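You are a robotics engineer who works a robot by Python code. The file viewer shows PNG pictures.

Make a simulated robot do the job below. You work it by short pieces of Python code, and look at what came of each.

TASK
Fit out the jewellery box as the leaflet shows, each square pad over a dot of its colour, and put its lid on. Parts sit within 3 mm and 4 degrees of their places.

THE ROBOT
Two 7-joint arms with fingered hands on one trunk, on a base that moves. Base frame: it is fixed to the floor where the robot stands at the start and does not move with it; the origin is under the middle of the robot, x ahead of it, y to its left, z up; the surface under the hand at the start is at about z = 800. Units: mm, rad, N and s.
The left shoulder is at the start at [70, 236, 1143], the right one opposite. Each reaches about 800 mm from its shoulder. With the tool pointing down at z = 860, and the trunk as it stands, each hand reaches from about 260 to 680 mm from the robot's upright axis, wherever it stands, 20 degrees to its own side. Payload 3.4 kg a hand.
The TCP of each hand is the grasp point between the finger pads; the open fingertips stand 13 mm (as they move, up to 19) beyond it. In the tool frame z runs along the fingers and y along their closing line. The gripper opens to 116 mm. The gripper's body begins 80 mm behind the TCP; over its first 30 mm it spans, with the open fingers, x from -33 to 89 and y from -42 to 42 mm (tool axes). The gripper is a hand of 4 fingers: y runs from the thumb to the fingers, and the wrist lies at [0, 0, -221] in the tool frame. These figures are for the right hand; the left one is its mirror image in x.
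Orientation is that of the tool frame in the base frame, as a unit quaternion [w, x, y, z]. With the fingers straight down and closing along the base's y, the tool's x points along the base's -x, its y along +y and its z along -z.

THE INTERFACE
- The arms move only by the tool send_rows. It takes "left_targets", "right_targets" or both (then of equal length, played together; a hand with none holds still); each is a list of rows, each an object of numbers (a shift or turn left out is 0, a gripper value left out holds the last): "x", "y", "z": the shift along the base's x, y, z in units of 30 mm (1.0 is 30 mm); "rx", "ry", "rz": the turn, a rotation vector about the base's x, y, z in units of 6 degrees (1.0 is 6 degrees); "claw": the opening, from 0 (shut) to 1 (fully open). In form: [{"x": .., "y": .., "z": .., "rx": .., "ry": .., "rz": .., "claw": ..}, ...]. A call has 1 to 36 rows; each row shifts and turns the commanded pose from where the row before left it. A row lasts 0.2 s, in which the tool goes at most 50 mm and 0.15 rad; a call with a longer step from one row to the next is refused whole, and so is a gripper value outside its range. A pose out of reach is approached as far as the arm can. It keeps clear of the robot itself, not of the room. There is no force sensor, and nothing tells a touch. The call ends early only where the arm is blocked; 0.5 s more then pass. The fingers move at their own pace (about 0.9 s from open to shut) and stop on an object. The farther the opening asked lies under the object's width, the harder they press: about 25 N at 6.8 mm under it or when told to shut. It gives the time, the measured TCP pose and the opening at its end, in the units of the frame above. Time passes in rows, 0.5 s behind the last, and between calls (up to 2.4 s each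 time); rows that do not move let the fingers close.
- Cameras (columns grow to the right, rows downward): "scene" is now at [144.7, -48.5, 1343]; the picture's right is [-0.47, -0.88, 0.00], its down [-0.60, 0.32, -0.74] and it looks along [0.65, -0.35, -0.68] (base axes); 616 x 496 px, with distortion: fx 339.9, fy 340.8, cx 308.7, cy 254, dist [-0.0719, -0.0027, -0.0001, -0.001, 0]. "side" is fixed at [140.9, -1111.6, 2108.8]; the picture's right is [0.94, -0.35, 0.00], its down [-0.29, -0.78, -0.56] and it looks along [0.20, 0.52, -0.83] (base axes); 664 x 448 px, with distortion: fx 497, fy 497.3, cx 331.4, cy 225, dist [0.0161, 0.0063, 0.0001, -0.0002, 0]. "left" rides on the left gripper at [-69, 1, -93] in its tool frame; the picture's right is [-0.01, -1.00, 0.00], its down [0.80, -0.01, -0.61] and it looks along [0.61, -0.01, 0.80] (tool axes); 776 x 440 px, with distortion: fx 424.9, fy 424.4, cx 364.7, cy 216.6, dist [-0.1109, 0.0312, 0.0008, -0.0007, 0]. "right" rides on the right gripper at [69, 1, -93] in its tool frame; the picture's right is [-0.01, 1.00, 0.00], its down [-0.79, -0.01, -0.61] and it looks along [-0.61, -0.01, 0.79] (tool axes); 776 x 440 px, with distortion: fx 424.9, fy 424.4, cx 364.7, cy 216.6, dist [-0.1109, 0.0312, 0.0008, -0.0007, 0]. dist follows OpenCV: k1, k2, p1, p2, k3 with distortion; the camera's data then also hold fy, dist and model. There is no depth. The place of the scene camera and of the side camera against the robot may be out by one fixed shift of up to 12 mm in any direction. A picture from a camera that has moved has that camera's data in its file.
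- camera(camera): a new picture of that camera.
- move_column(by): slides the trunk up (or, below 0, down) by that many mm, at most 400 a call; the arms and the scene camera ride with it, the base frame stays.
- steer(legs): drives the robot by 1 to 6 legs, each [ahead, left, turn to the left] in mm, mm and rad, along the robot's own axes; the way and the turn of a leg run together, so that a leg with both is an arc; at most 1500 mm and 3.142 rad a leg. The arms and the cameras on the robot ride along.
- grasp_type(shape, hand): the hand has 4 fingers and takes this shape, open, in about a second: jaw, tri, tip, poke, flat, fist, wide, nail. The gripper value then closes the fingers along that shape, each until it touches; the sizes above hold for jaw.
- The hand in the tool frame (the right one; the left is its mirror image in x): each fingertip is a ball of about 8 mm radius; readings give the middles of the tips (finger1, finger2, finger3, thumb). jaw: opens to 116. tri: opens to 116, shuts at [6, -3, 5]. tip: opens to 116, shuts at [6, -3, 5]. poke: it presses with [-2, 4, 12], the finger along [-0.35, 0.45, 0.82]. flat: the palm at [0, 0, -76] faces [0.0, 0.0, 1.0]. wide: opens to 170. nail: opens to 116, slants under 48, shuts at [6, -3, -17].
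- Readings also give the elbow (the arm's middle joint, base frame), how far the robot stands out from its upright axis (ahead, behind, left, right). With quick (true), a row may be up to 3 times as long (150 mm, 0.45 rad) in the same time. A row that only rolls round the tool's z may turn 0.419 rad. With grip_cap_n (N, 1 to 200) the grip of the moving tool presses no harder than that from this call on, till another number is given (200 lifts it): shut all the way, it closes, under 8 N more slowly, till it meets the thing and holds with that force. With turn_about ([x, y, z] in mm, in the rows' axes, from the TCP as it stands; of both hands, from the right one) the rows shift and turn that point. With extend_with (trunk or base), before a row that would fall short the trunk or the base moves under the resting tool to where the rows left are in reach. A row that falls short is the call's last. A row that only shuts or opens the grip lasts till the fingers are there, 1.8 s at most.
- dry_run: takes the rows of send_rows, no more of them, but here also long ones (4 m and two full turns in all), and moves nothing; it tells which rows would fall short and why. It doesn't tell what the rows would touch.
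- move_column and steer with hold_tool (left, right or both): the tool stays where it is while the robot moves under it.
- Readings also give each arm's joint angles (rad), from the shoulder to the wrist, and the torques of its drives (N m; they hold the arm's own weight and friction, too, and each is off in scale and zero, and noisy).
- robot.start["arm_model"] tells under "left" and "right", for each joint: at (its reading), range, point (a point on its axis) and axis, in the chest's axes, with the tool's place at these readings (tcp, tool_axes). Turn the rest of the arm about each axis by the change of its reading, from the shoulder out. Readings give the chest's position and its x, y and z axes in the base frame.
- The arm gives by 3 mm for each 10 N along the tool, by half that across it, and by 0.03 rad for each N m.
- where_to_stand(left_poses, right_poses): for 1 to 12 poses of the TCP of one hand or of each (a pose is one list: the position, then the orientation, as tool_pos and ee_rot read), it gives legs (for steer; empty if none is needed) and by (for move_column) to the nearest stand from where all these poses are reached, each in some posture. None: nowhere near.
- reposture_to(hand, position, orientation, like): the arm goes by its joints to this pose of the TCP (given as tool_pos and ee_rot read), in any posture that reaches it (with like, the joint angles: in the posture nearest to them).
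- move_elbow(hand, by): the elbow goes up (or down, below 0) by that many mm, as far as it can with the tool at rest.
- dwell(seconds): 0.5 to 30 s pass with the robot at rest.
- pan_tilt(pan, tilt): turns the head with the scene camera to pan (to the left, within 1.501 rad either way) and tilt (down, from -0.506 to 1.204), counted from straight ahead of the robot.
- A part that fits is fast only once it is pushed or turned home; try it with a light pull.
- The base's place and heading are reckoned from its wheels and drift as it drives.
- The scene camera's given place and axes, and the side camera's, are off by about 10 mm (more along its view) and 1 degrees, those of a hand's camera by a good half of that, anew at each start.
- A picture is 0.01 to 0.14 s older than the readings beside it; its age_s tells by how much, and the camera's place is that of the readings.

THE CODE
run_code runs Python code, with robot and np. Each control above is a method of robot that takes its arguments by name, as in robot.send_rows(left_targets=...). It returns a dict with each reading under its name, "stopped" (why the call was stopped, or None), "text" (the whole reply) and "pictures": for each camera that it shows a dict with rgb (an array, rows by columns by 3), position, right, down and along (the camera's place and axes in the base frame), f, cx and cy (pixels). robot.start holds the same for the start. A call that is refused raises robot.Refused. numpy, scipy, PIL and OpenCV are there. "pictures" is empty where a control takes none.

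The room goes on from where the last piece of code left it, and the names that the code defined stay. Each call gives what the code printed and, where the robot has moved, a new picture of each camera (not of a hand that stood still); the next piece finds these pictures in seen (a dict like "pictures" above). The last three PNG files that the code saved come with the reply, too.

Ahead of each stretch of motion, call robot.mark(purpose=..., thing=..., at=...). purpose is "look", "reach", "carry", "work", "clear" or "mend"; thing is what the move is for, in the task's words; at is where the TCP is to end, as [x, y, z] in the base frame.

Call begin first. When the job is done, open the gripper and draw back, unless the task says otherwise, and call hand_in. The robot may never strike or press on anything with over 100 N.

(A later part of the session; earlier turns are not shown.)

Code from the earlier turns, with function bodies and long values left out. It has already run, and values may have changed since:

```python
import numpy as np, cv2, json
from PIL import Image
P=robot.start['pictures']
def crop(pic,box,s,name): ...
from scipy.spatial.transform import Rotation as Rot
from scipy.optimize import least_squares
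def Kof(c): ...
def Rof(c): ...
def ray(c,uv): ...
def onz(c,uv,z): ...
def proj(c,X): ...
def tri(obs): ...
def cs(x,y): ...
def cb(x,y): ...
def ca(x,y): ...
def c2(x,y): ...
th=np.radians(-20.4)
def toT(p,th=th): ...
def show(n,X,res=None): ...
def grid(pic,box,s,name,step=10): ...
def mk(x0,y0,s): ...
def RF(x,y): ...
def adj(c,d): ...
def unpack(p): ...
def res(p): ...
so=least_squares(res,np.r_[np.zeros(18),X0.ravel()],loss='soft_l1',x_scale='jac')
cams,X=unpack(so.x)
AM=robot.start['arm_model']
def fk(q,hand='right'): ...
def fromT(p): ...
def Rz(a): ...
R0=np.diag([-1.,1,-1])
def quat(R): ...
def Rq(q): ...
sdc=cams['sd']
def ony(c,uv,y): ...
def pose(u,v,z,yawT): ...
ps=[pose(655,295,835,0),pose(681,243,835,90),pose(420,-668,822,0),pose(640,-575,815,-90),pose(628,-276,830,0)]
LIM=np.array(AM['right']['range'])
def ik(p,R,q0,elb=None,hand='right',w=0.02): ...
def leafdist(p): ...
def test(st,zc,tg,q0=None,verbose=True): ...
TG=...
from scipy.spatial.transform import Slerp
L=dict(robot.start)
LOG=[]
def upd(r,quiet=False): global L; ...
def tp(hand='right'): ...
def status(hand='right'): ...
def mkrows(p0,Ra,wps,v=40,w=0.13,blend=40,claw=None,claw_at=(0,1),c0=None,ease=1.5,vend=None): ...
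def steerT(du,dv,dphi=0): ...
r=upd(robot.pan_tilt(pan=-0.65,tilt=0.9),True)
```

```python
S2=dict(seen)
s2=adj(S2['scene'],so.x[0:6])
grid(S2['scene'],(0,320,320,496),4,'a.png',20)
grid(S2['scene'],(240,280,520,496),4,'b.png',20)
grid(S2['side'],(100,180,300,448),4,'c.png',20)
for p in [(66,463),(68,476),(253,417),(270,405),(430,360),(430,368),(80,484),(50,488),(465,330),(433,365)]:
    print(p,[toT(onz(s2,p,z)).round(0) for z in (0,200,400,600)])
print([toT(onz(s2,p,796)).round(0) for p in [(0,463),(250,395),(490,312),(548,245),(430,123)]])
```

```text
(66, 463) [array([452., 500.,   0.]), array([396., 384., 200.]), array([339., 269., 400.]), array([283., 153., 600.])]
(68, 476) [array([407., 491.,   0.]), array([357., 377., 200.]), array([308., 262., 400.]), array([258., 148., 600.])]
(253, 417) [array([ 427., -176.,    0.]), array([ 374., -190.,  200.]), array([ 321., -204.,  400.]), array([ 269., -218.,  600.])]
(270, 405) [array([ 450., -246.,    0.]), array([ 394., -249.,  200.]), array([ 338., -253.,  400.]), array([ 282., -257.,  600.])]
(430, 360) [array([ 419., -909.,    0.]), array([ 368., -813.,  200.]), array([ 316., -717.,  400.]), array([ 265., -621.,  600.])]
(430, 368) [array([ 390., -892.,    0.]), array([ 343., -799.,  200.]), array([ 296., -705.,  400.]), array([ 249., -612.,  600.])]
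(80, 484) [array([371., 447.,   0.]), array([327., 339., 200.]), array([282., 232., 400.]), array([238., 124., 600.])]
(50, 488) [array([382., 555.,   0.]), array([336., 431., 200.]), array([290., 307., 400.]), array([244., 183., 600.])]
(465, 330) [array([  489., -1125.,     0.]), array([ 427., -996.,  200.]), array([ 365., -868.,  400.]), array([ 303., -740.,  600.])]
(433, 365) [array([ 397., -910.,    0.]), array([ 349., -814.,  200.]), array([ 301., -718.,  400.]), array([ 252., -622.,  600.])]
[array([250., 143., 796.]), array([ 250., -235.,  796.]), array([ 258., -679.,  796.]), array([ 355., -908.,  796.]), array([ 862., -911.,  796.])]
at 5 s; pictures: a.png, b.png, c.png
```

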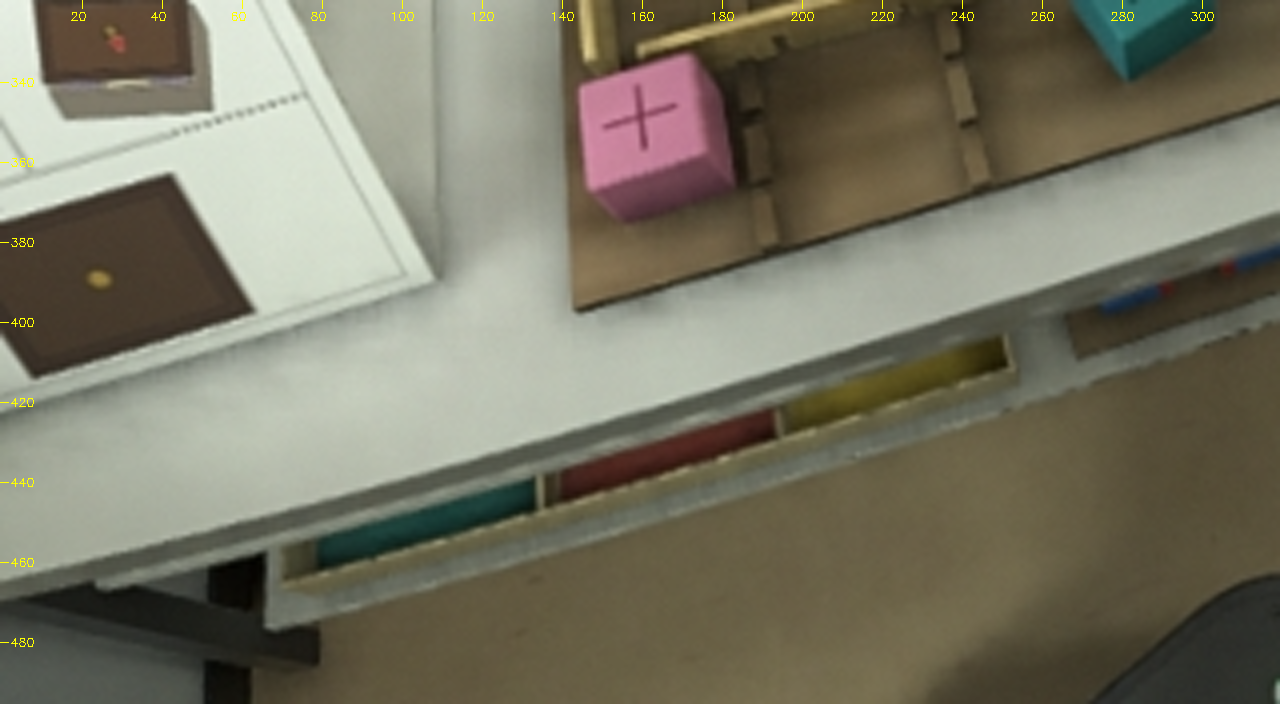

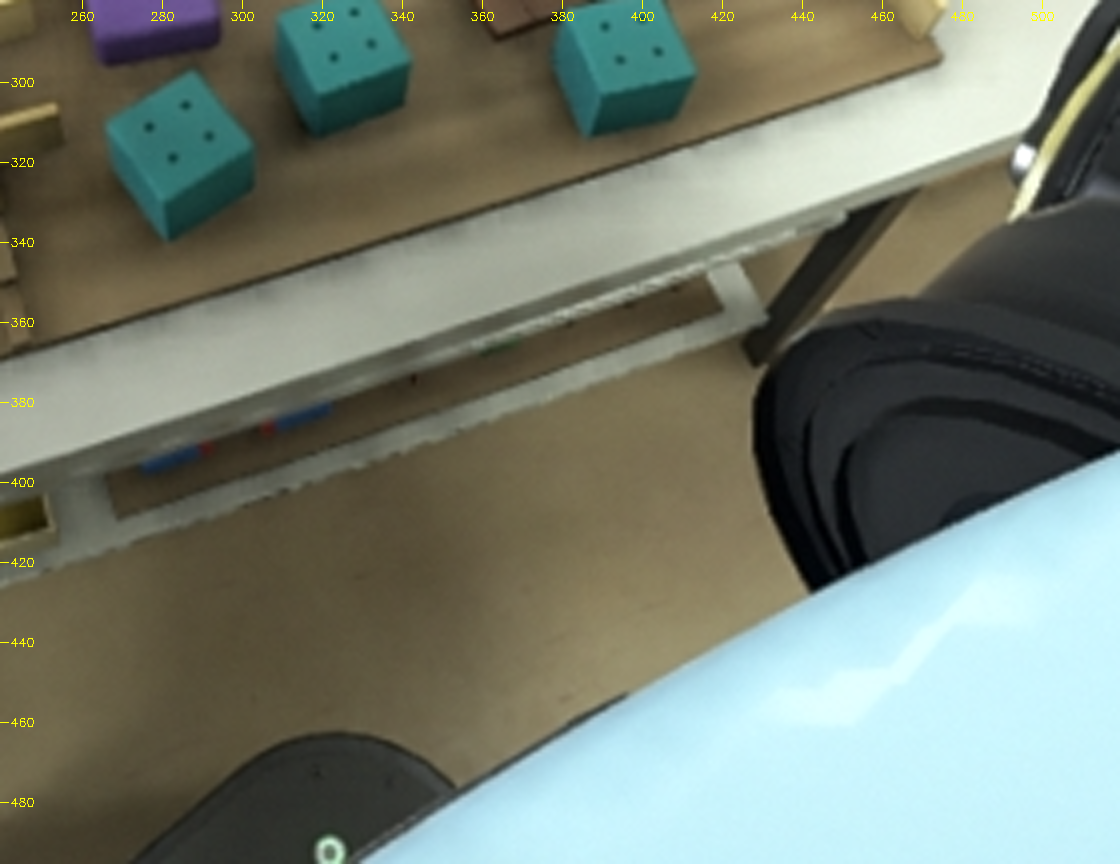

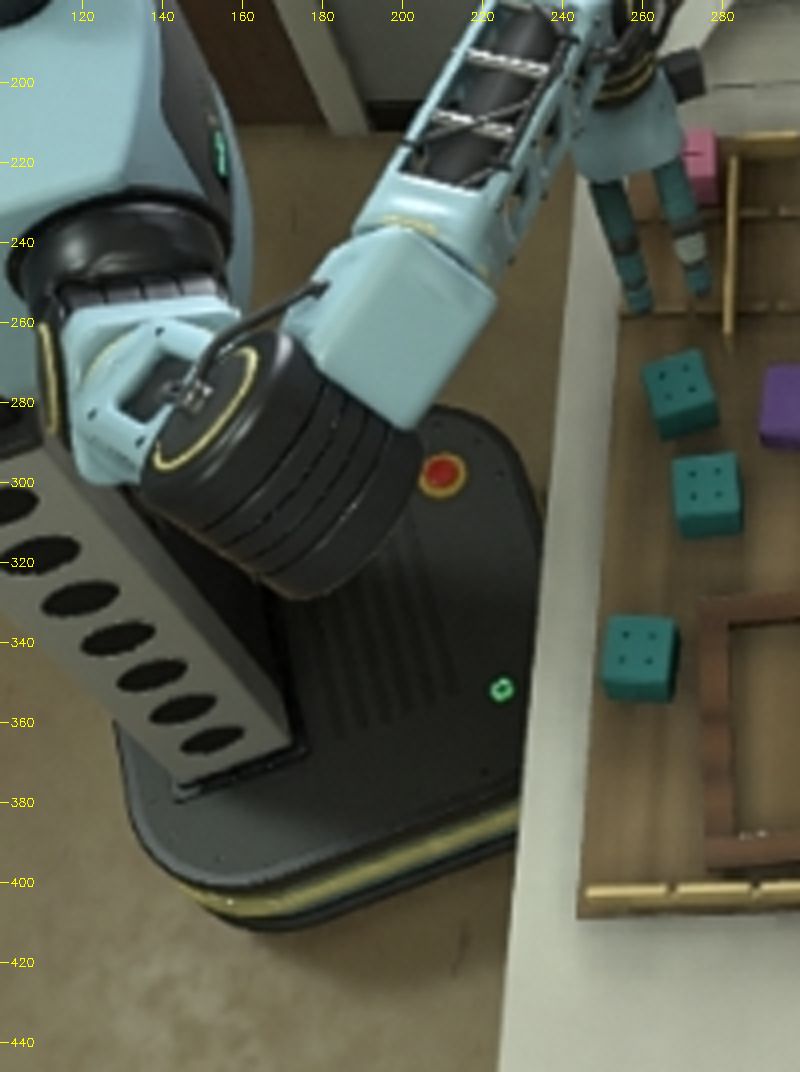

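```python
def rob2base(p):
    b=L['robot x, y, heading']; return Rz(b[2])@np.array(p,float)+[b[0],b[1],0]
pl,Rl=tp('left')
for sg,tot in ((1,160),(-1,200),(-1,150)):
    Y=lambda f: Rz(np.radians(sg*tot*f))@R0
    rows=mkrows(pl,Rl,[(rob2base([320,280,1000]),Y(.2)),(rob2base([280,320,760]),Y(.55)),(rob2base([140,300,400]),Y(1))],v=48,w=.145,blend=100)
    print(sg,tot,len(rows),robot.dry_run(left_targets=rows)['text'])
# right: box-like and side poses in the robot frame
pr,Rr=tp()
for nm,p,yaw in [('box',[590,-270,832],-45),('boxL',[590,-270,832],45),('side',[80,-660,830],-45),('LB',list(Rz(0)@(fromT([420,-668,830])-[-143,-222,0])),-20)]:
    rows=mkrows(pr,Rr,[(rob2base(p),Rz(np.radians(yaw))@R0)],v=48)
    print(nm,p,robot.dry_run(right_targets=rows)['text'])
```

```text
1 160 21 every row is in reach
left fingertips at the last pose, as now bent (base frame): [[-46.0, 22.0, 395.0], [-10.0, 9.0, 395.0], [35.0, 133.0, 395.0], [-1.0, 146.0, 395.0]]
-1 200 26 left hand would fall short: row 24, 25 (row 24: joint 5, 7 at its end (1 is at the shoulder); short by 25.0 mm and 0.105 rad; another posture of the arm reaches the last pose; with extend_with the robot looks for a place from which the rows are in reach)
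left fingertips at the last pose, as now bent (base frame): [[-45.0, 22.0, 395.0], [-10.0, 9.0, 395.0], [36.0, 133.0, 395.0], [0.0, 146.0, 395.0]]
-1 150 20 every row is in reach
left fingertips at the last pose, as now bent (base frame): [[12.0, 10.0, 395.0], [45.0, 29.0, 395.0], [-21.0, 144.0, 395.0], [-54.0, 125.0, 395.0]]
box [590, -270, 832] right hand would fall short: row 8, 9 (row 8: joint 1, 2 at its end (1 is at the shoulder); short by 44.0 mm and 0.087 rad; another posture of the arm reaches the last pose; with extend_with the robot looks for a place from which the rows are in reach)
right fingertips at the last pose, as now bent (base frame): [[478.0, -433.0, 827.0], [505.0, -460.0, 827.0], [412.0, -553.0, 827.0], [385.0, -526.0, 827.0]]
boxL [590, -270, 832] right hand would fall short: row 8, 9 (row 8: joint 1, 2 at its end (1 is at the shoulder); short by 44.0 mm and 0.087 rad; another posture of the arm reaches the last pose; with extend_with the robot looks for a place from which the rows are in reach)
right fingertips at the last pose, as now bent (base frame): [[385.0, -460.0, 827.0], [412.0, -433.0, 828.0], [505.0, -526.0, 827.0], [479.0, -553.0, 827.0]]
side [80, -660, 830] every row is in reach
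right fingertips at the last pose, as now bent (base frame): [[-32.0, -823.0, 825.0], [-5.0, -850.0, 825.0], [-98.0, -943.0, 825.0], [-125.0, -916.0, 825.0]]
LB [np.float64(303.8123079756219), np.float64(-550.5046288557458), np.float64(830.0)] every row is in reach
right fingertips at the last pose, as now bent (base frame): [[164.0, -704.0, 825.0], [200.0, -717.0, 825.0], [155.0, -841.0, 825.0], [119.0, -828.0, 825.0]]
at 5 s; pictures: scene, side
```

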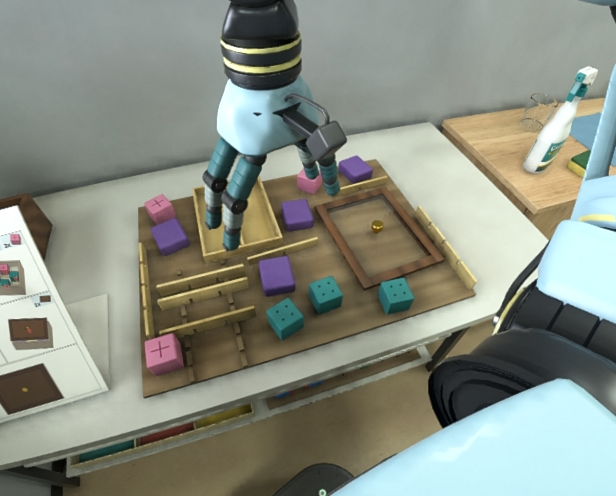

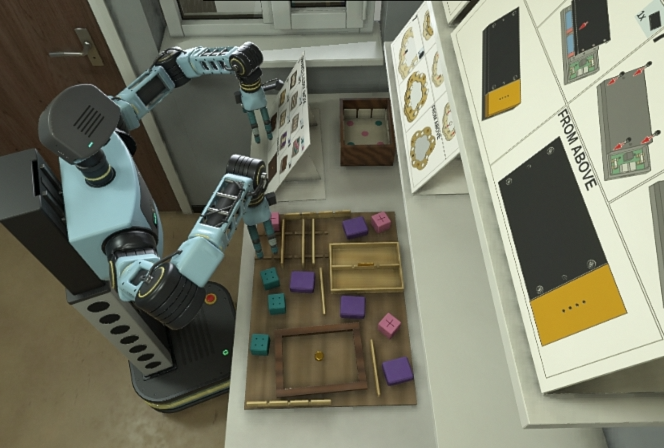

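```python
Y=lambda f: Rz(np.radians(160*f))@R0
rows=mkrows(pl,Rl,[(rob2base([320,280,1000]),Y(.2)),(rob2base([280,320,760]),Y(.55)),(rob2base([140,300,400]),Y(1))],v=48,w=.145,blend=100)
robot.mark(purpose="clear",thing="idle left arm, away from the leaflet and the wall",at=[float(x) for x in rob2base([140,300,400])])
r=upd(robot.send_rows(left_targets=rows),True); status('left'); print(L['stands out'],L['left_elbow'],L['left_tool_pos'],rob2base([140,300,400]))
```

```text
t 9.7 left T [-30.5  70.3 400.6] ypr [-179.5   -0.2    0. ] w 115.9 elbowT [-93.7 135.2 914.9] q [0.159, 0.67, -1.611, 1.038, -2.777, 0.387, 2.489] base [-143.0, -222.1, -0.0] chest z 1142.4
[412.0, 263.0, 444.0, 500.0] [-40.7, 159.4, 914.9] [-4.1, 76.5, 400.6] [ -3.   77.9 400. ]
at 10 s; pictures: scene, left, side
```

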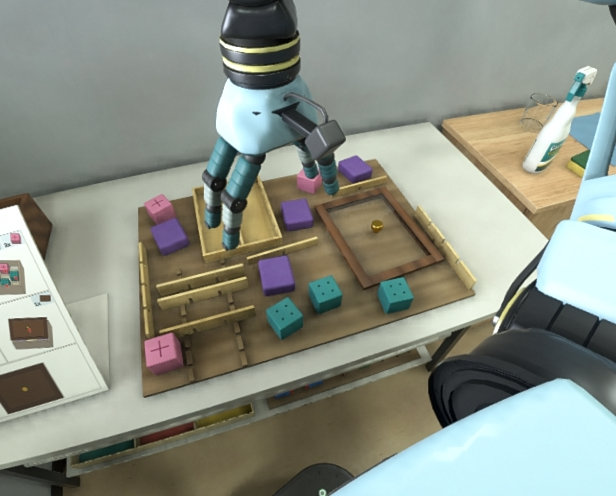

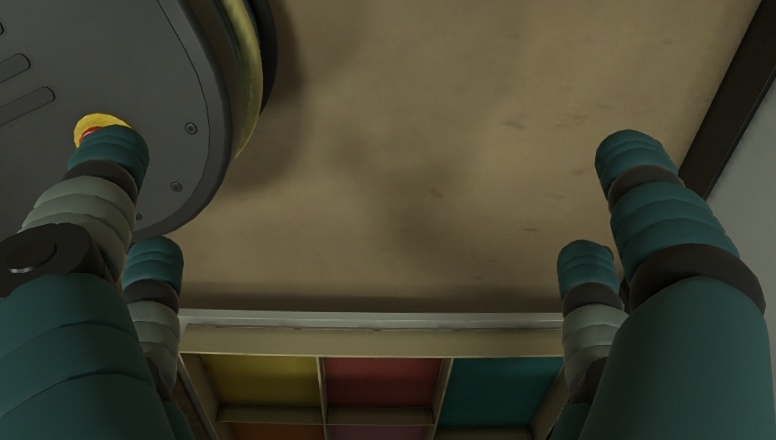

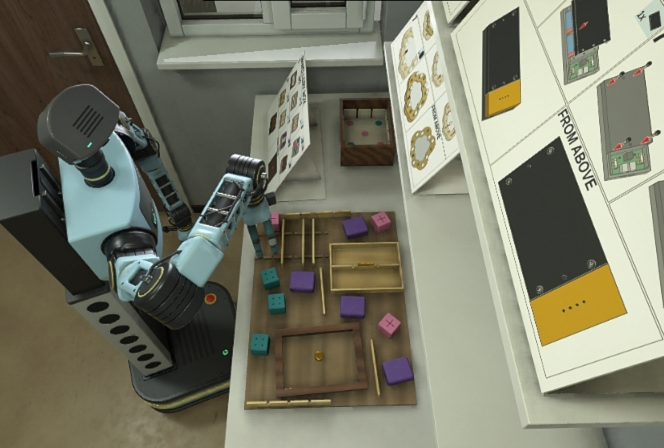

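```python
lf=seen['left']; s3=adj(seen['scene'],so.x[0:6])
show('y/r',*tri([(lf,(320,357)),(s3,(195,427))])); show('r/t',*tri([(lf,(452,358)),(s3,(135,447))])); show('corner',*tri([(lf,(180,351)),(s3,(253,412))]))
for z in (0,20,40,60,80,100,150): print(z,toT(onz(lf,(370,313),z)),toT(onz(lf,(370,320),z)),toT(onz(s3,(160,451),z)))
b=np.array(L['robot x, y, heading'][:2]+[0])
l2=S2['left']
for z in (150,200):
  print(z,[ (onz(l2,p,z)-b).round(0)[:2] for p in [(356,200),(356,150),(365,225),(395,235),(495,230),(520,200),(529,160),(362,110)]])
  print(z,[ (onz(lf,p,z)-b).round(0)[:2] for p in [(135,238),(170,232),(205,205),(228,160),(232,120),(220,60),(190,0)]])
print([ (onz(lf,p,100)-b).round(0)[:2] for p in [(236,158),(256,120),(262,80),(256,40),(243,0)]])
print([ (onz(lf,p,30)-b).round(0)[:2] for p in [(262,110),(275,70),(275,40),(266,0)]])
print('wall',toT(onz(lf,(680,165),0)),toT(onz(lf,(757,0),0)))
show('estop',*tri([(lf,(100,137)),(l2,(396,118))]))
print(np.array([-143,-222,0]))
```

```text
y/r [ 393.  -136.4  139.7] T [415.9   9.2 139.7] [array([-4.3, -2.1]), array([-2.1, -0.2])]
r/t [445.4  43.3 151.2] T [402.4 195.9 151.2] [array([-2.2, -0.7]), array([-1.1,  0.2])]
corner [ 316.  -315.9  143.9] T [ 406.3 -186.   143.9] [array([-2.4, -1.5]), array([-1.1, -0.4])]
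0 [489.6  89.1   0. ] [509.   89.6   0. ] [406.7 165.2   0. ]
20 [465.7  88.3  20. ] [484.3  88.8  20. ] [401.7 158.6  20. ]
40 [441.9  87.5  40. ] [459.7  88.   40. ] [396.7 152.1  40. ]
60 [418.1  86.7  60. ] [435.1  87.1  60. ] [391.7 145.5  60. ]
80 [394.2  85.9  80. ] [410.5  86.3  80. ] [386.8 139.   80. ]
100 [370.4  85.1 100. ] [385.8  85.5 100. ] [381.8 132.4 100. ]
150 [310.8  83.1 150. ] [324.3  83.4 150. ] [369.3 116.  150. ]
150 [array([-174.,  206.]), array([-10., 206.]), array([-266.,  180.]), array([-305.,   87.]), array([-283., -221.]), array([-169., -274.]), array([ -34., -269.]), array([104., 190.])]
150 [array([264., -11.]), array([270.,  32.]), array([252.,  88.]), array([215., 137.]), array([181., 160.]), array([130., 177.]), array([ 81., 179.])]
200 [array([-138.,  205.]), array([ 17., 205.]), array([-226.,  180.]), array([-263.,   92.]), array([-242., -201.]), array([-134., -251.]), array([  -6., -246.]), array([125., 190.])]
200 [array([237.,  37.]), array([242.,  74.]), array([227., 122.]), array([194., 163.]), array([165., 184.]), array([122., 198.]), array([ 80., 199.])]
[array([236., 119.]), array([205., 160.]), array([170., 185.]), array([134., 196.]), array([ 99., 201.])]
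[array([219., 144.]), array([181., 179.]), array([152., 193.]), array([112., 202.])]
wall [174.9 519.7  -0. ] [-41.  513.6   0. ]
estop [ -14.9 -108.7  246.8] T [  24.  -107.1  246.8] [array([-3.6, -0.7]), array([-0.6, -0.8])]
[-143 -222    0]
at 10 s; pictures: none, as the robot has not moved
```

```python
def swivel_elbow(p,R,psi):
    wr=p-R[:,2]*221; sh=np.array([67.2,-236,0]); d=wr-sh; D=np.linalg.norm(d); n=d/D
    a=(275**2-305**2+D*D)/(2*D); rad=np.sqrt(max(275**2-a*a,1))
    side=np.cross(n,[0,0,1]); side/=np.linalg.norm(side); up=np.cross(side,n)
    return sh+n*a+rad*(side*np.cos(psi)+up*np.sin(psi))
def ik2(p,R,psi,q0):
    q=np.array(q0,float)
    for _ in range(3): q,e,pts=ik(p,R,q,elb=swivel_elbow(p,R,psi),w=.15)
    return q,e,pts
zc=1224; c0=np.array([-143.8,-224.3,zc])
Rg=Rz(th)@R0
for z in (930,825):
  for psi in (-45,-30,-15,0,15):
    p=fromT([415,-668,z])-c0
    q,e,pts=ik2(p,Rg,np.radians(psi),[0,1.2,-0.5,1.6,1.5,-1.5,-.6])
    print(z,psi,np.round(q,2).tolist(),round(e,1),toT(pts[3]+c0))
# box poses at stand X
cX=np.array([70,-10,zc]); RX=Rz(np.radians(55))
for nm,(u,v,z,yaw) in dict(bL=(681,243,832,90),bLhi=(681,243,940,90),bS=(655,295,832,0),bShi=(655,295,940,0),mid=(620,0,950,60)).items():
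  for psi in (-15,0,30):
    p=RX.T@(np.array([u,v,z])-cX); R=RX.T@Rz(np.radians(yaw))@R0
    q,e,pts=ik2(p,R,np.radians(psi),[1.3,.6,-1.6,1.2,1.7,-1.3,-.6]); PT=pts@RX.T+cX
    print(nm,psi,np.round(q,2).tolist(),round(e,1),PT[3],round(min(leafdist(PT[a]+(PT[b]-PT[a])*t) for a,b in[(1,3),(3,5)] for t in np.linspace(0,1,20))))
```

```text
930 -45 [-0.31, 0.78, 0.73, 1.85, 0.87, -1.99, -1.51] 0.1 [ 129.1 -663.  1045.5]
930 -30 [-0.53, 0.94, 0.76, 1.85, 1.07, -1.83, -1.4] 0.0 [ 118.1 -694.9 1087.6]
930 -15 [2.31, 2.05, -2.27, 1.85, 1.26, -1.64, -1.32] 0.0 [ 114.5 -717.8 1137.7]
930 0 [1.86, 1.93, -2.0, 1.85, 1.43, -1.45, -1.27] 0.0 [ 119.1 -729.5 1191.6]
930 15 [1.21, 1.89, -1.53, 1.85, 1.6, -1.25, -1.26] 0.0 [ 131.5 -728.9 1245.5]
825 -45 [-0.31, 0.64, 0.6, 1.69, 0.71, -1.74, -1.61] 0.0 [ 112.9 -638.1 1017.8]
825 -30 [-0.45, 0.82, 0.53, 1.69, 0.91, -1.6, -1.48] 0.0 [ 110.3 -673.4 1054.6]
825 -15 [-0.62, 0.99, 0.5, 1.69, 1.09, -1.45, -1.38] 0.0 [ 116.2 -700.6 1097.5]
825 0 [-0.83, 1.17, 0.53, 1.69, 1.25, -1.27, -1.3] 0.0 [ 130.3 -717.7 1143.5]
825 15 [1.91, 1.8, -2.4, 1.69, 1.42, -1.09, -1.26] 0.0 [ 151.6 -723.5 1189.6]
bL -15 [1.0, 0.72, -1.12, 1.01, 1.19, -1.4, -1.95] 0.0 [ 545.4  -22.9 1115.8] 85
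bL 0 [1.18, 0.76, -1.46, 1.01, 1.41, -1.28, -1.92] 0.0 [ 555.1  -19.6 1143.8] 108
bL 30 [1.52, 0.69, -2.15, 1.01, 1.89, -1.05, -1.94] 0.0 [ 558.9    3.9 1197.9] 147
bLhi -15 [1.18, 0.83, -1.14, 1.2, 1.28, -1.61, -1.87] 0.0 [ 563.9  -38.5 1159. ] 125
bLhi 0 [1.41, 0.87, -1.52, 1.2, 1.5, -1.47, -1.85] 0.0 [ 570.4  -39.2 1194.6] 151
bLhi 30 [1.84, 0.77, -2.27, 1.2, 1.96, -1.19, -1.89] 0.0 [ 564.7  -19.7 1263.6] 191
bS -15 [1.1, 0.55, -1.21, 0.85, 1.21, -1.38, -0.35] 0.0 [ 528.6   25.9 1120.9] 80
bS 0 [1.23, 0.57, -1.52, 0.85, 1.44, -1.28, -0.32] 0.0 [ 536.    29.2 1143.4] 100
bS 30 [1.48, 0.51, -2.12, 0.85, 1.94, -1.08, -0.35] 0.0 [ 536.6   47.9 1187.1] 134
bShi -15 [1.26, 0.67, -1.22, 1.07, 1.28, -1.59, -0.26] 0.0 [ 551.2    8.4 1163.3] 120
bShi 0 [1.44, 0.69, -1.55, 1.07, 1.51, -1.47, -0.24] 0.0 [ 556.8    8.3 1194.5] 144
bShi 30 [1.77, 0.61, -2.2, 1.07, 1.98, -1.22, -0.28] 0.0 [ 549.9   24.5 1254.8] 184
mid -15 [2.43, 1.98, -2.42, 2.11, 1.29, -1.7, -1.4] 0.0 [ 489.2 -273.8 1141.4] 166
mid 0 [1.83, 1.83, -1.97, 2.11, 1.44, -1.48, -1.36] 0.0 [ 500.7 -278.9 1201.6] 178
mid 30 [0.3, 1.98, -0.71, 2.11, 1.74, -1.05, -1.37] 0.0 [ 510.  -243.6 1318.1] 187
at 10 s; pictures: none, as the robot has not moved
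```

```python
qn=np.array(L['right_joint angles'])
pT=np.array([360,-668,925.])
qg,e,pts=ik2(fromT(pT)-c0,Rg,np.radians(-22),[-0.47,0.89,0.75,1.85,1.0,-1.88,-1.43]); print(qg.round(2).tolist(),e)
for t in np.linspace(0,1,9):
    p,R,pts=fk(qn+(qg-qn)*t); print(round(t,2),'tcp',toT(p+c0),'z',R[:,2].round(2).tolist(),'wrist',toT(pts[5]+c0),'elbow',toT(pts[3]+c0))
grid(seen['scene'],(400,190,500,310),8,'a.png')
grid(seen['side'],(235,380,345,420),12,'b.png')
```

```text
[-0.87, 0.85, 0.97, 2.04, 1.16, -1.74, -1.36] 0.006397337185124814
0.0 tcp [ 346.3 -319.3 1172.1] z [0.0, -0.0, -1.0] wrist [ 345.9 -319.2 1393.6] elbow [ 238.4 -604.4 1402.6]
0.12 tcp [ 377.9 -344.  1163.4] z [0.05, 0.06, -1.0] wrist [ 371.7 -359.9 1384.2] elbow [ 245.2 -636.5 1363.1]
0.25 tcp [ 406.8 -375.6 1147.3] z [0.1, 0.1, -0.99] wrist [ 394.1 -403.7 1366.5] elbow [ 243.  -664.4 1320.4]
0.38 tcp [ 430.2 -414.2 1123.5] z [0.14, 0.12, -0.98] wrist [ 411.1 -449.5 1341.2] elbow [ 231.4 -687.2 1276.6]
0.5 tcp [ 445.  -459.3 1092.3] z [0.16, 0.12, -0.98] wrist [ 420.7 -496.3 1309.2] elbow [ 210.9 -704.3 1233.7]
0.62 tcp [ 447.9 -509.5 1054.6] z [0.17, 0.1, -0.98] wrist [ 421.3 -542.9 1271.8] elbow [ 182.  -715.  1193.7]
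0.75 tcp [ 436.  -563.  1012.3] z [0.14, 0.07, -0.99] wrist [ 411.8 -588.  1230.9] elbow [ 146.1 -718.8 1158.3]
0.88 tcp [ 407.1 -616.9  967.9] z [0.09, 0.03, -1.0] wrist [ 391.4 -630.1 1188.4] elbow [ 104.8 -715.5 1128.9]
1.0 tcp [ 360. -668.  925.] z [0.0, -0.0, -1.0] wrist [ 360.  -667.9 1146.4] elbow [  60.  -705.  1106.6]
at 10 s; pictures: a.png, b.png
```

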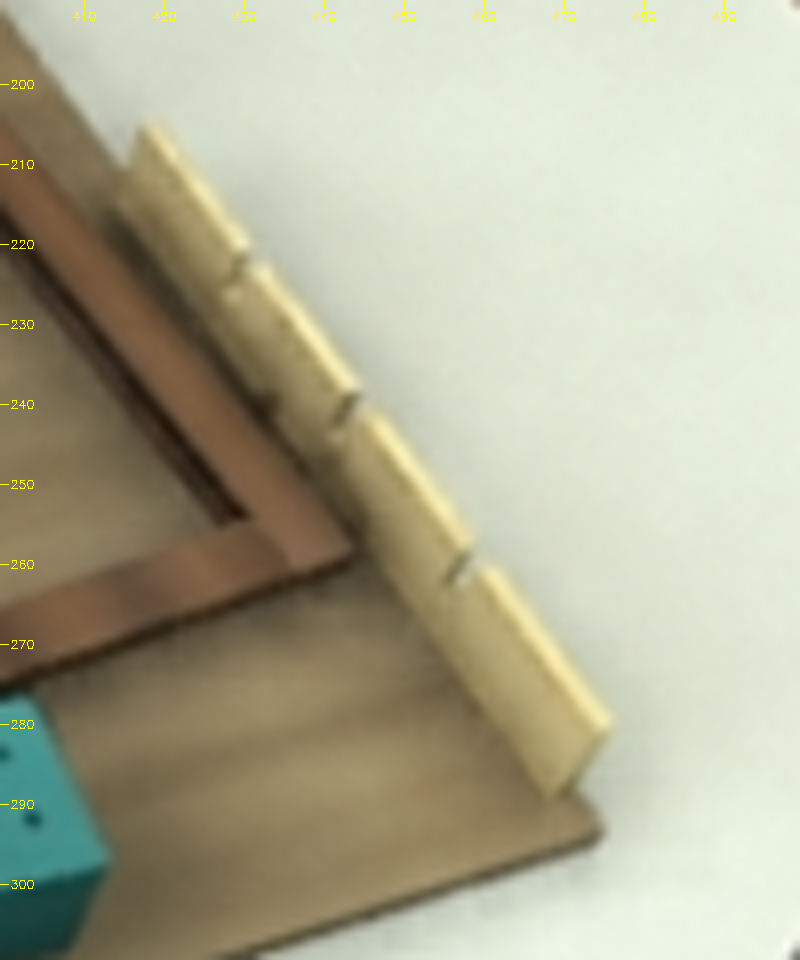

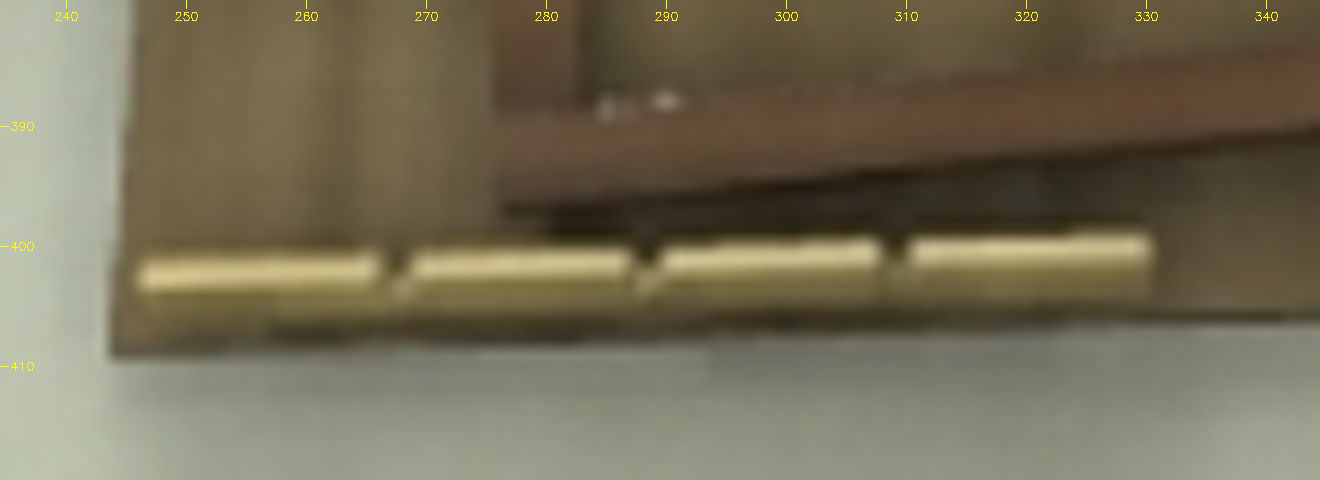

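```python
F1=mk(400,190,8);F2=mk(235,380,12)
s3=adj(seen['scene'],so.x[0:6]); sdc=cams['sd']
for n,a,b in [('far',(150,125),(1150,245)),('n1',(250,255),(895,252)),('n2',(365,400),(645,261)),('n3',(480,558),(395,268)),('near',(605,722),(140,275)),('lidc',(355,545),(497,203))]:
    show(n,*tri([(s3,F1(*a)),(sdc,F2(*b))])); print('   side only',toT(onz(sdc,F2(*b),828.5)),'scene only',toT(onz(s3,F1(*a),828.5)))
robot.mark(purpose="reach",thing="first long divider",at=[float(x) for x in fromT([410,-668,825])])
upd(robot.move_column(by=80))
upd(robot.reposture_to(hand='right',position=[float(x) for x in fromT([365,-668,925])],orientation=quat(Rg),like=[float(x) for x in qg]))
```

```text
far [ 255.5 -802.7  830.3] T [ 519.3 -663.3  830.3] [array([-0.9, -0.5]), array([-0.6,  0.6])]
   side only [ 520.9 -661.3  828.5] scene only [ 519.  -665.8  828.5]
n1 [ 206.1 -784.7  831.1] T [ 466.7 -663.6  831.1] [array([-0.7, -0.4]), array([-0.5,  0.4])]
   side only [ 467.8 -661.9  828.5] scene only [ 467.3 -666.5  828.5]
n2 [ 156.5 -767.7  831.1] T [ 414.3 -664.9  831.1] [array([-1. , -0.6]), array([-0.7,  0.6])]
   side only [ 415.9 -662.9  828.5] scene only [ 414.1 -668.2  828.5]
n3 [ 108.  -749.8  830.4] T [ 362.5 -665.1  830.4] [array([-1. , -0.6]), array([-0.7,  0.5])]
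   side only [ 364.  -663.4  828.5] scene only [ 361.8 -667.7  828.5]
near [  59.4 -732.   832.1] T [ 310.9 -665.4  832.1] [array([-0.5, -0.3]), array([-0.4,  0.2])]
   side only [ 311.2 -663.9  828.5] scene only [ 311.7 -668.8  828.5]
lidc [ 132.4 -740.9  817.1] T [ 382.3 -648.3  817.1] [array([-0.5, -0.3]), array([-0.4,  0.3])]
   side only [ 384.6 -650.6  828.5] scene only [ 374.6 -640.6  828.5]
t 11.3 right T [ 348.1 -320.7 1169.4] ypr [20.3  0.2 -0. ] w 116.1 elbowT [ 234.8 -606.2 1401.3] q [-0.372, 2.302, 0.813, 2.101, 2.304, -1.477, -0.648] base [-143.0, -222.1, -0.0] chest z 1223.9
t 14.8 right T [ 364.9 -668.7  924.6] ypr [-0.1 -0.  -0.1] w 116.1 elbowT [  66.1 -703.4 1104. ] q [-0.827, 0.862, 0.946, 2.026, 1.148, -1.754, -1.358] base [-143.0, -222.1, -0.0] chest z 1223.6
at 15 s; pictures: scene, right, left, side
```

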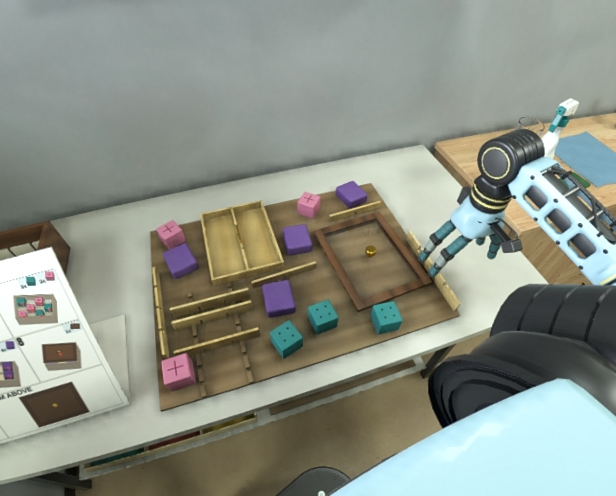

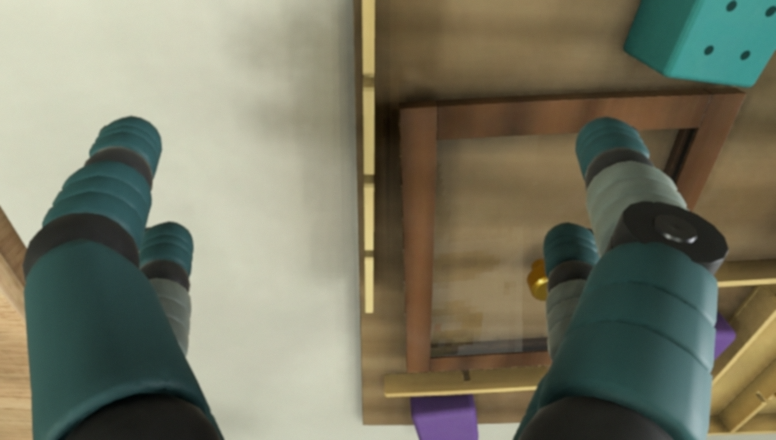

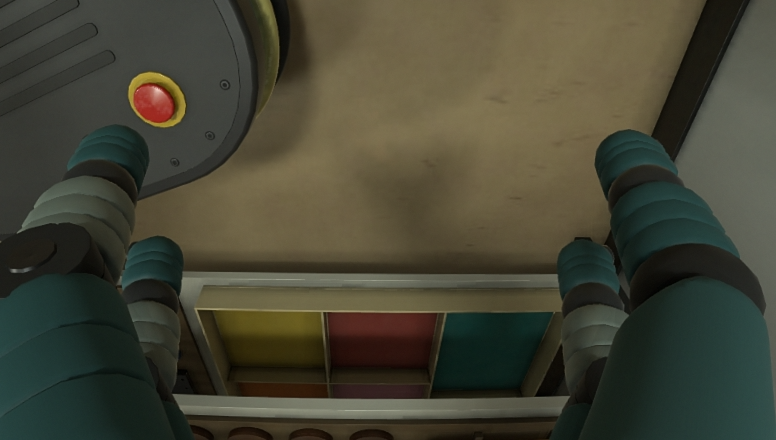

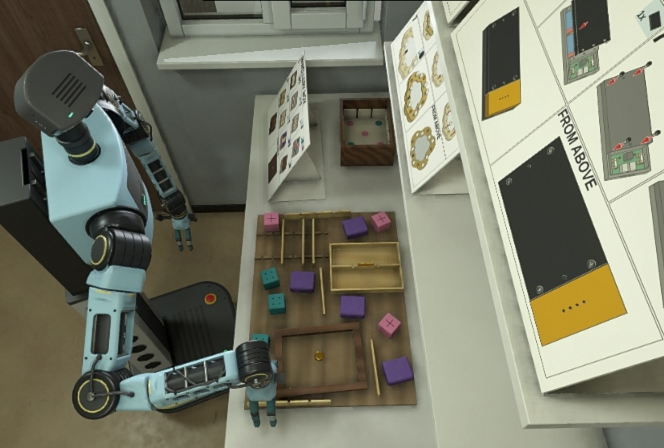

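```python
S3=dict(seen); L3=dict(L)
h3=S3['right']
np.set_printoptions(precision=4)
print({a:b for a,b in h3.items() if a!='rgb'}); p,R=tp()
print(R.T@(h3['position']-p), (Rof(h3)@R))
for hh,ll in ((P['right'],robot.start),):
    R=Rq(ll['right_ee_rot']);print(R.T@(hh['position']-ll['right_tool_pos']), (Rof(hh)@R))
np.set_printoptions(precision=1)
print(L['right_fingertips'])
p,R=tp()
def circ(c,X,r,n=40):
    d=np.array(X)-c['position'];D=np.linalg.norm(d);d/=D;a=np.cross(d,[0.3,0.5,1]);a/=np.linalg.norm(a);b=np.cross(d,a)
    t=np.linspace(0,2*np.pi,n,endpoint=False);rr=r*np.sqrt(1-r*r/D/D)
    return proj(c,c['position']+d*(D-r*r/D)+rr*(np.outer(np.cos(t),a)+np.outer(np.sin(t),b)))
def view(pic,box,s,name,pts=(),lines=(),step=20,gain=1.0):
    im=pic['rgb'] if isinstance(pic,dict) else pic
    x0,y0,x1,y1=box
    c=cv2.resize(np.ascontiguousarray(im[y0:y1,x0:x1]),None,fx=s,fy=s,interpolation=cv2.INTER_CUBIC)
    if gain!=1: c=(255*(c/255.)**(1/gain)).astype(np.uint8)
    f=lambda q:(int(round((q[0]-x0+.5)*s-.5)),int(round((q[1]-y0+.5)*s-.5)))
    for ln in lines:
        ln=np.array(ln)
        for a,b in zip(ln[:-1],ln[1:]):
            if np.abs(a).max()<5000 and np.abs(b).max()<5000: cv2.line(c,f(a),f(b),(0,255,0),1,cv2.LINE_AA)
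    for q in pts:
        if np.abs(q).max()<5000: cv2.circle(c,f(q),1,(255,0,0),-1)
    if step:
      for x in range((x0//step+1)*step,x1,step):
        X=int((x-x0+.5)*s); cv2.line(c,(X,0),(X,8),(255,255,0),1); cv2.putText(c,str(x),(X-12,20),0,.4,(255,255,0),1)
      for y in range((y0//step+1)*step,y1,step):
        Y=int((y-y0+.5)*s); cv2.line(c,(0,Y),(8,Y),(255,255,0),1); cv2.putText(c,str(y),(10,Y+4),0,.4,(255,255,0),1)
    if name: Image.fromarray(c).save(name)
    return c
tips=np.array([[19,66,5],[-19,66,5],[-19,-66,5],[19,-66,5]])
pts=np.vstack([circ(h3,p+R@t,8) for t in tips])
a=view(h3,(70,100,210,290),5,None,pts);b=view(h3,(530,100,670,290),5,None,pts)
Image.fromarray(np.hstack([a,b])).save('a.png')
view(h3,(330,0,570,440),3,'b.png')
view(h3,(560,0,776,140),5,'c.png')
```

```text
{'position': array([  46.2, -728.3, 1018.7]), 'right': array([ 0.3567,  0.9343, -0.0004]), 'down': array([ 0.7435, -0.2836,  0.6057]), 'along': array([ 0.5657, -0.2164, -0.7957]), 'f': 424.9, 'cx': 364.7, 'cy': 216.6, 'fy': 424.4, 'dist': array([-0.1109,  0.0312,  0.0008, -0.0007,  0.    ]), 'model': 'radial', 'age_s': 0.043}
[ 67.6614   1.8271 -94.1279] [[-0.0068  1.     -0.0015]
 [-0.7959 -0.0064 -0.6054]
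 [-0.6054 -0.0029  0.7959]]
[ 69.5849   1.439  -93.761 ] [[-0.0107  0.9999 -0.    ]
 [-0.794  -0.0085 -0.6079]
 [-0.6079 -0.0065  0.794 ]]
[[18.5, 65.9, 4.7], [-19.3, 65.8, 5.0], [-18.3, -65.3, 4.5], [18.4, -66.2, 5.2]]
at 15 s; pictures: a.png, b.png, c.png
```

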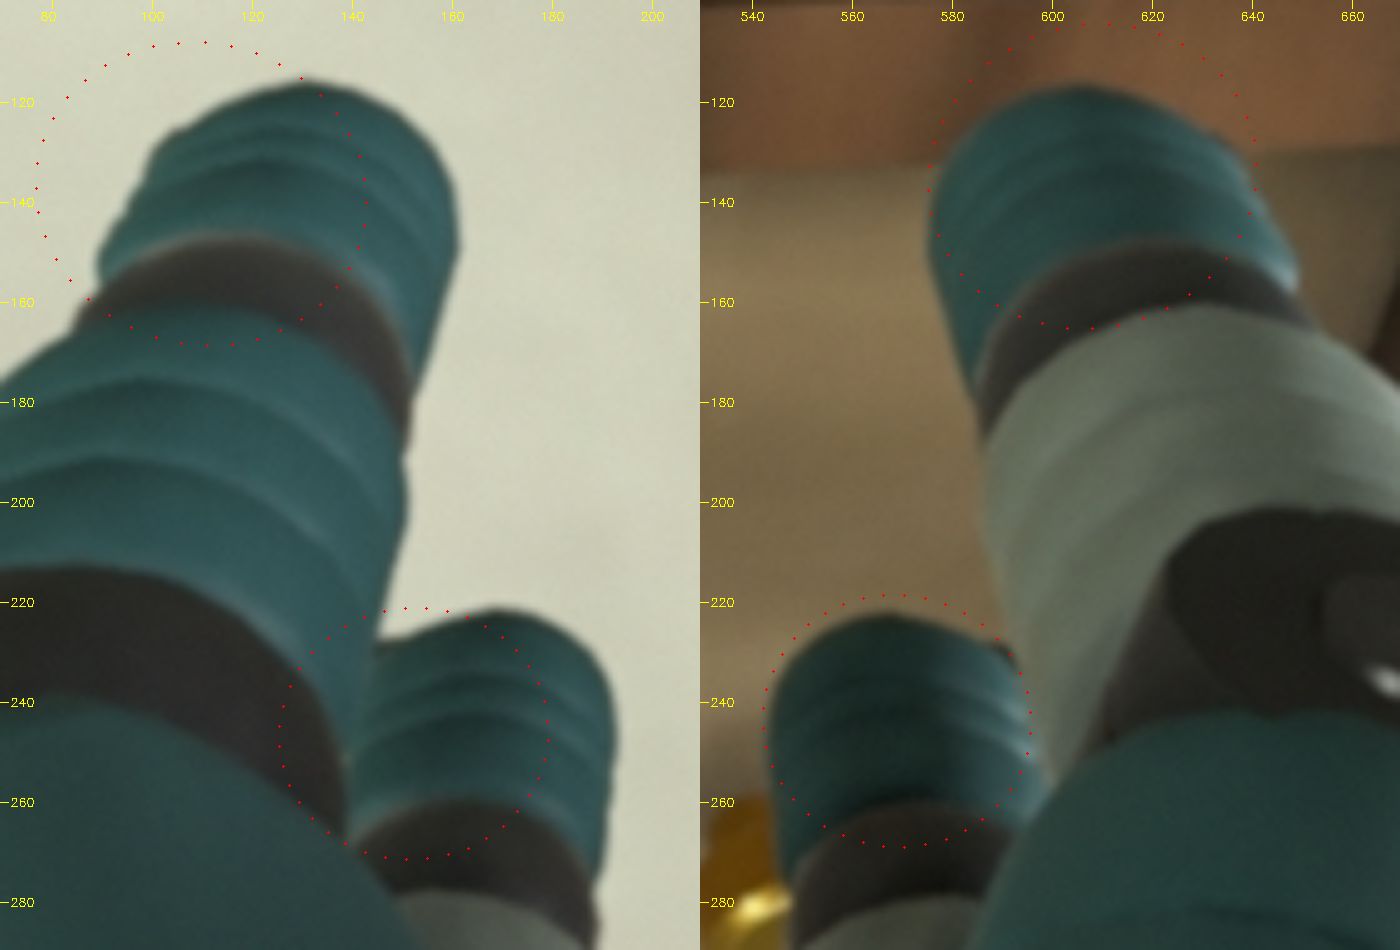

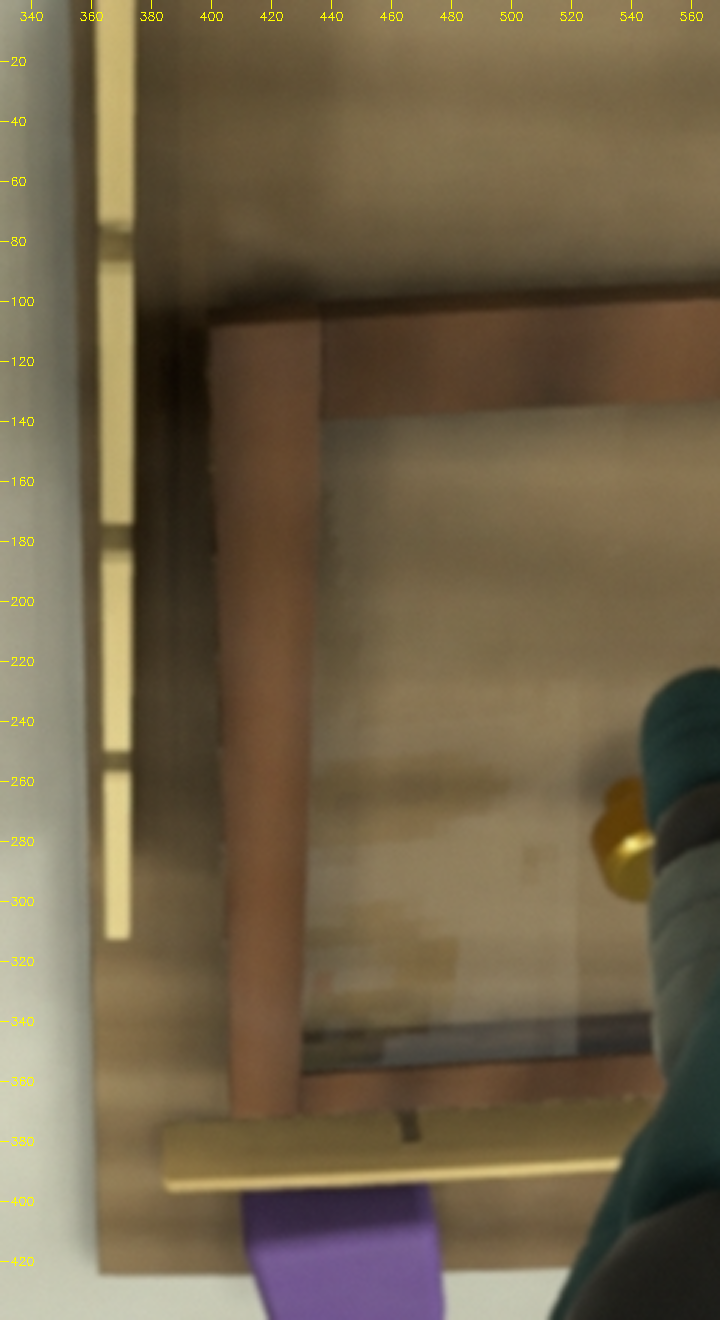

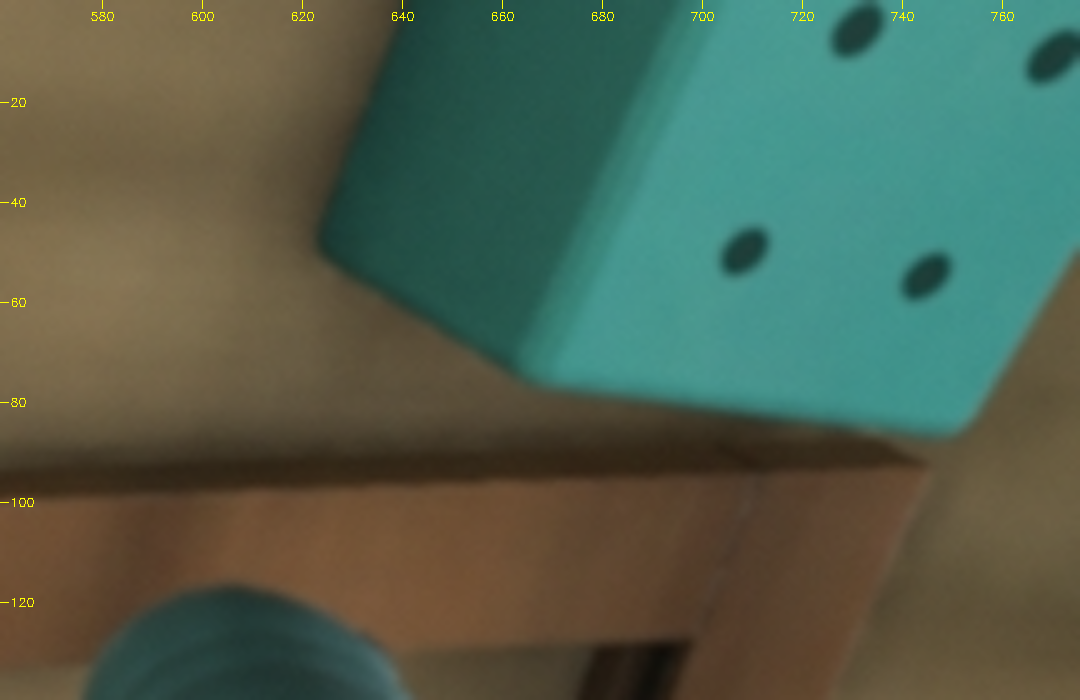

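```python
from scipy.ndimage import map_coordinates, gaussian_filter
MOUNT_R=Rof(dict(right=[-0.0087,1,-0.0007],down=[-0.795,-0.0074,-0.6066],along=[-0.6066,-0.0047,0.795]))  # rows: cam axes in tool
MOUNT_P=np.array([68.8,1.3,-93.4])
def handcam(pic,p,R,he):
    c=dict(pic); c['position']=p+R@MOUNT_P; c['right'],c['down'],c['along']=MOUNT_R@R.T
    return adj(c,he)
def toolcam(he): return handcam(h3,np.zeros(3),np.eye(3),he)
def edge_along(im,p,n,rng=4,pol=0):
    """subpixel edge along normal n from p; im float HxW or HxWx3"""
    t=np.arange(-rng-1,rng+1.01,.25); xy=p[None]+t[:,None]*n[None]
    if im.ndim==2: prof=map_coordinates(im,[xy[:,1],xy[:,0]],order=1,mode='nearest')[:,None]
    else: prof=np.stack([map_coordinates(im[...,k],[xy[:,1],xy[:,0]],order=1,mode='nearest') for k in range(3)],1)
    g=(prof[4:]-prof[:-4]); tt=t[2:-2]
    m=np.linalg.norm(g,axis=1) if pol==0 else np.maximum(pol*g.sum(1),0)/np.sqrt(g.shape[1])
    i=np.argmax(m)
    if i==0 or i==len(m)-1 or m[i]<=0: return None,0
    lo=i;hi=i
    while lo>0 and m[lo-1]>.5*m[i] and m[lo-1]<=m[lo]+.03*m[i]: lo-=1
    while hi<len(m)-1 and m[hi+1]>.5*m[i] and m[hi+1]<=m[hi]+.03*m[i]: hi+=1
    w=m[lo:hi+1]-.5*m[i]; return float((tt[lo:hi+1]*w).sum()/w.sum()),float(m[i])
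def fl(pic,s=.6): return gaussian_filter(pic['rgb'].astype(float),(s,s,0))
# fingertip silhouettes (inner, lower arcs)
sil=[]
for pic,ti,cen,rad,angs in [(h3,3,(131,146),30,range(-95,5,10)),(h3,2,(170,244),23,range(-95,5,10)),(P['right'],0,(605,146),30,range(175,275,10)),(P['right'],1,(566,245),23,range(175,275,10))]:
    im=fl(pic)
    for a in angs:
        n=np.array([np.cos(np.radians(a)),np.sin(np.radians(a))]); q=np.array(cen)+rad*n
        t,m=edge_along(im,q,n,4)
        if t is not None: sil.append((ti,q+t*n))
def silres(he,r=8):
    c=toolcam(he); out=[]
    for ti,q in sil:
        d=ray(c,q)[0]; w=tips[ti]-c['position']; out.append(np.linalg.norm(w-d*(w@d))-r)
    return np.array(out)
s_=least_squares(lambda x: np.r_[silres(x[:6],x[6])/.2,x[:3]/4,x[3:6]/.008,(x[6]-8)/.5],np.r_[np.zeros(6),8])
print(s_.x[:3],np.round(np.degrees(s_.x[3:6]),2).tolist(),s_.x[6],toolcam(s_.x[:6])['position'],silres(s_.x[:6],s_.x[6]).round(1))
h2=S2['right']
view(h2,(190,0,430,230),5,'a.png');view(h2,(370,0,660,360),4,'b.png'); view(S3['scene'],(140,170,480,420),4,'c.png')
```

```text
[-1.3 -0.4 -6.5] [-0.49, -0.11, -0.52] 7.521580907345222 [ 73.1   0.  -98.4] [-0.1 -0.  -0.1 -0.1 -0.  -0.   0.   0.   0.1  0.1  0.2  0.1  0.1 -0.  -0.1 -0.  -0.  -0.  -0.1 -0.1  0.3  0.   0.1 -0.   0.  -0.1 -0.1 -0.1 -0.1
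 -0.1 -0.1 -0.1 -0.1 -0.1 -0.  -0.1  0.   0.1  0.1  0.2]
at 15 s; pictures: a.png, b.png, c.png
```

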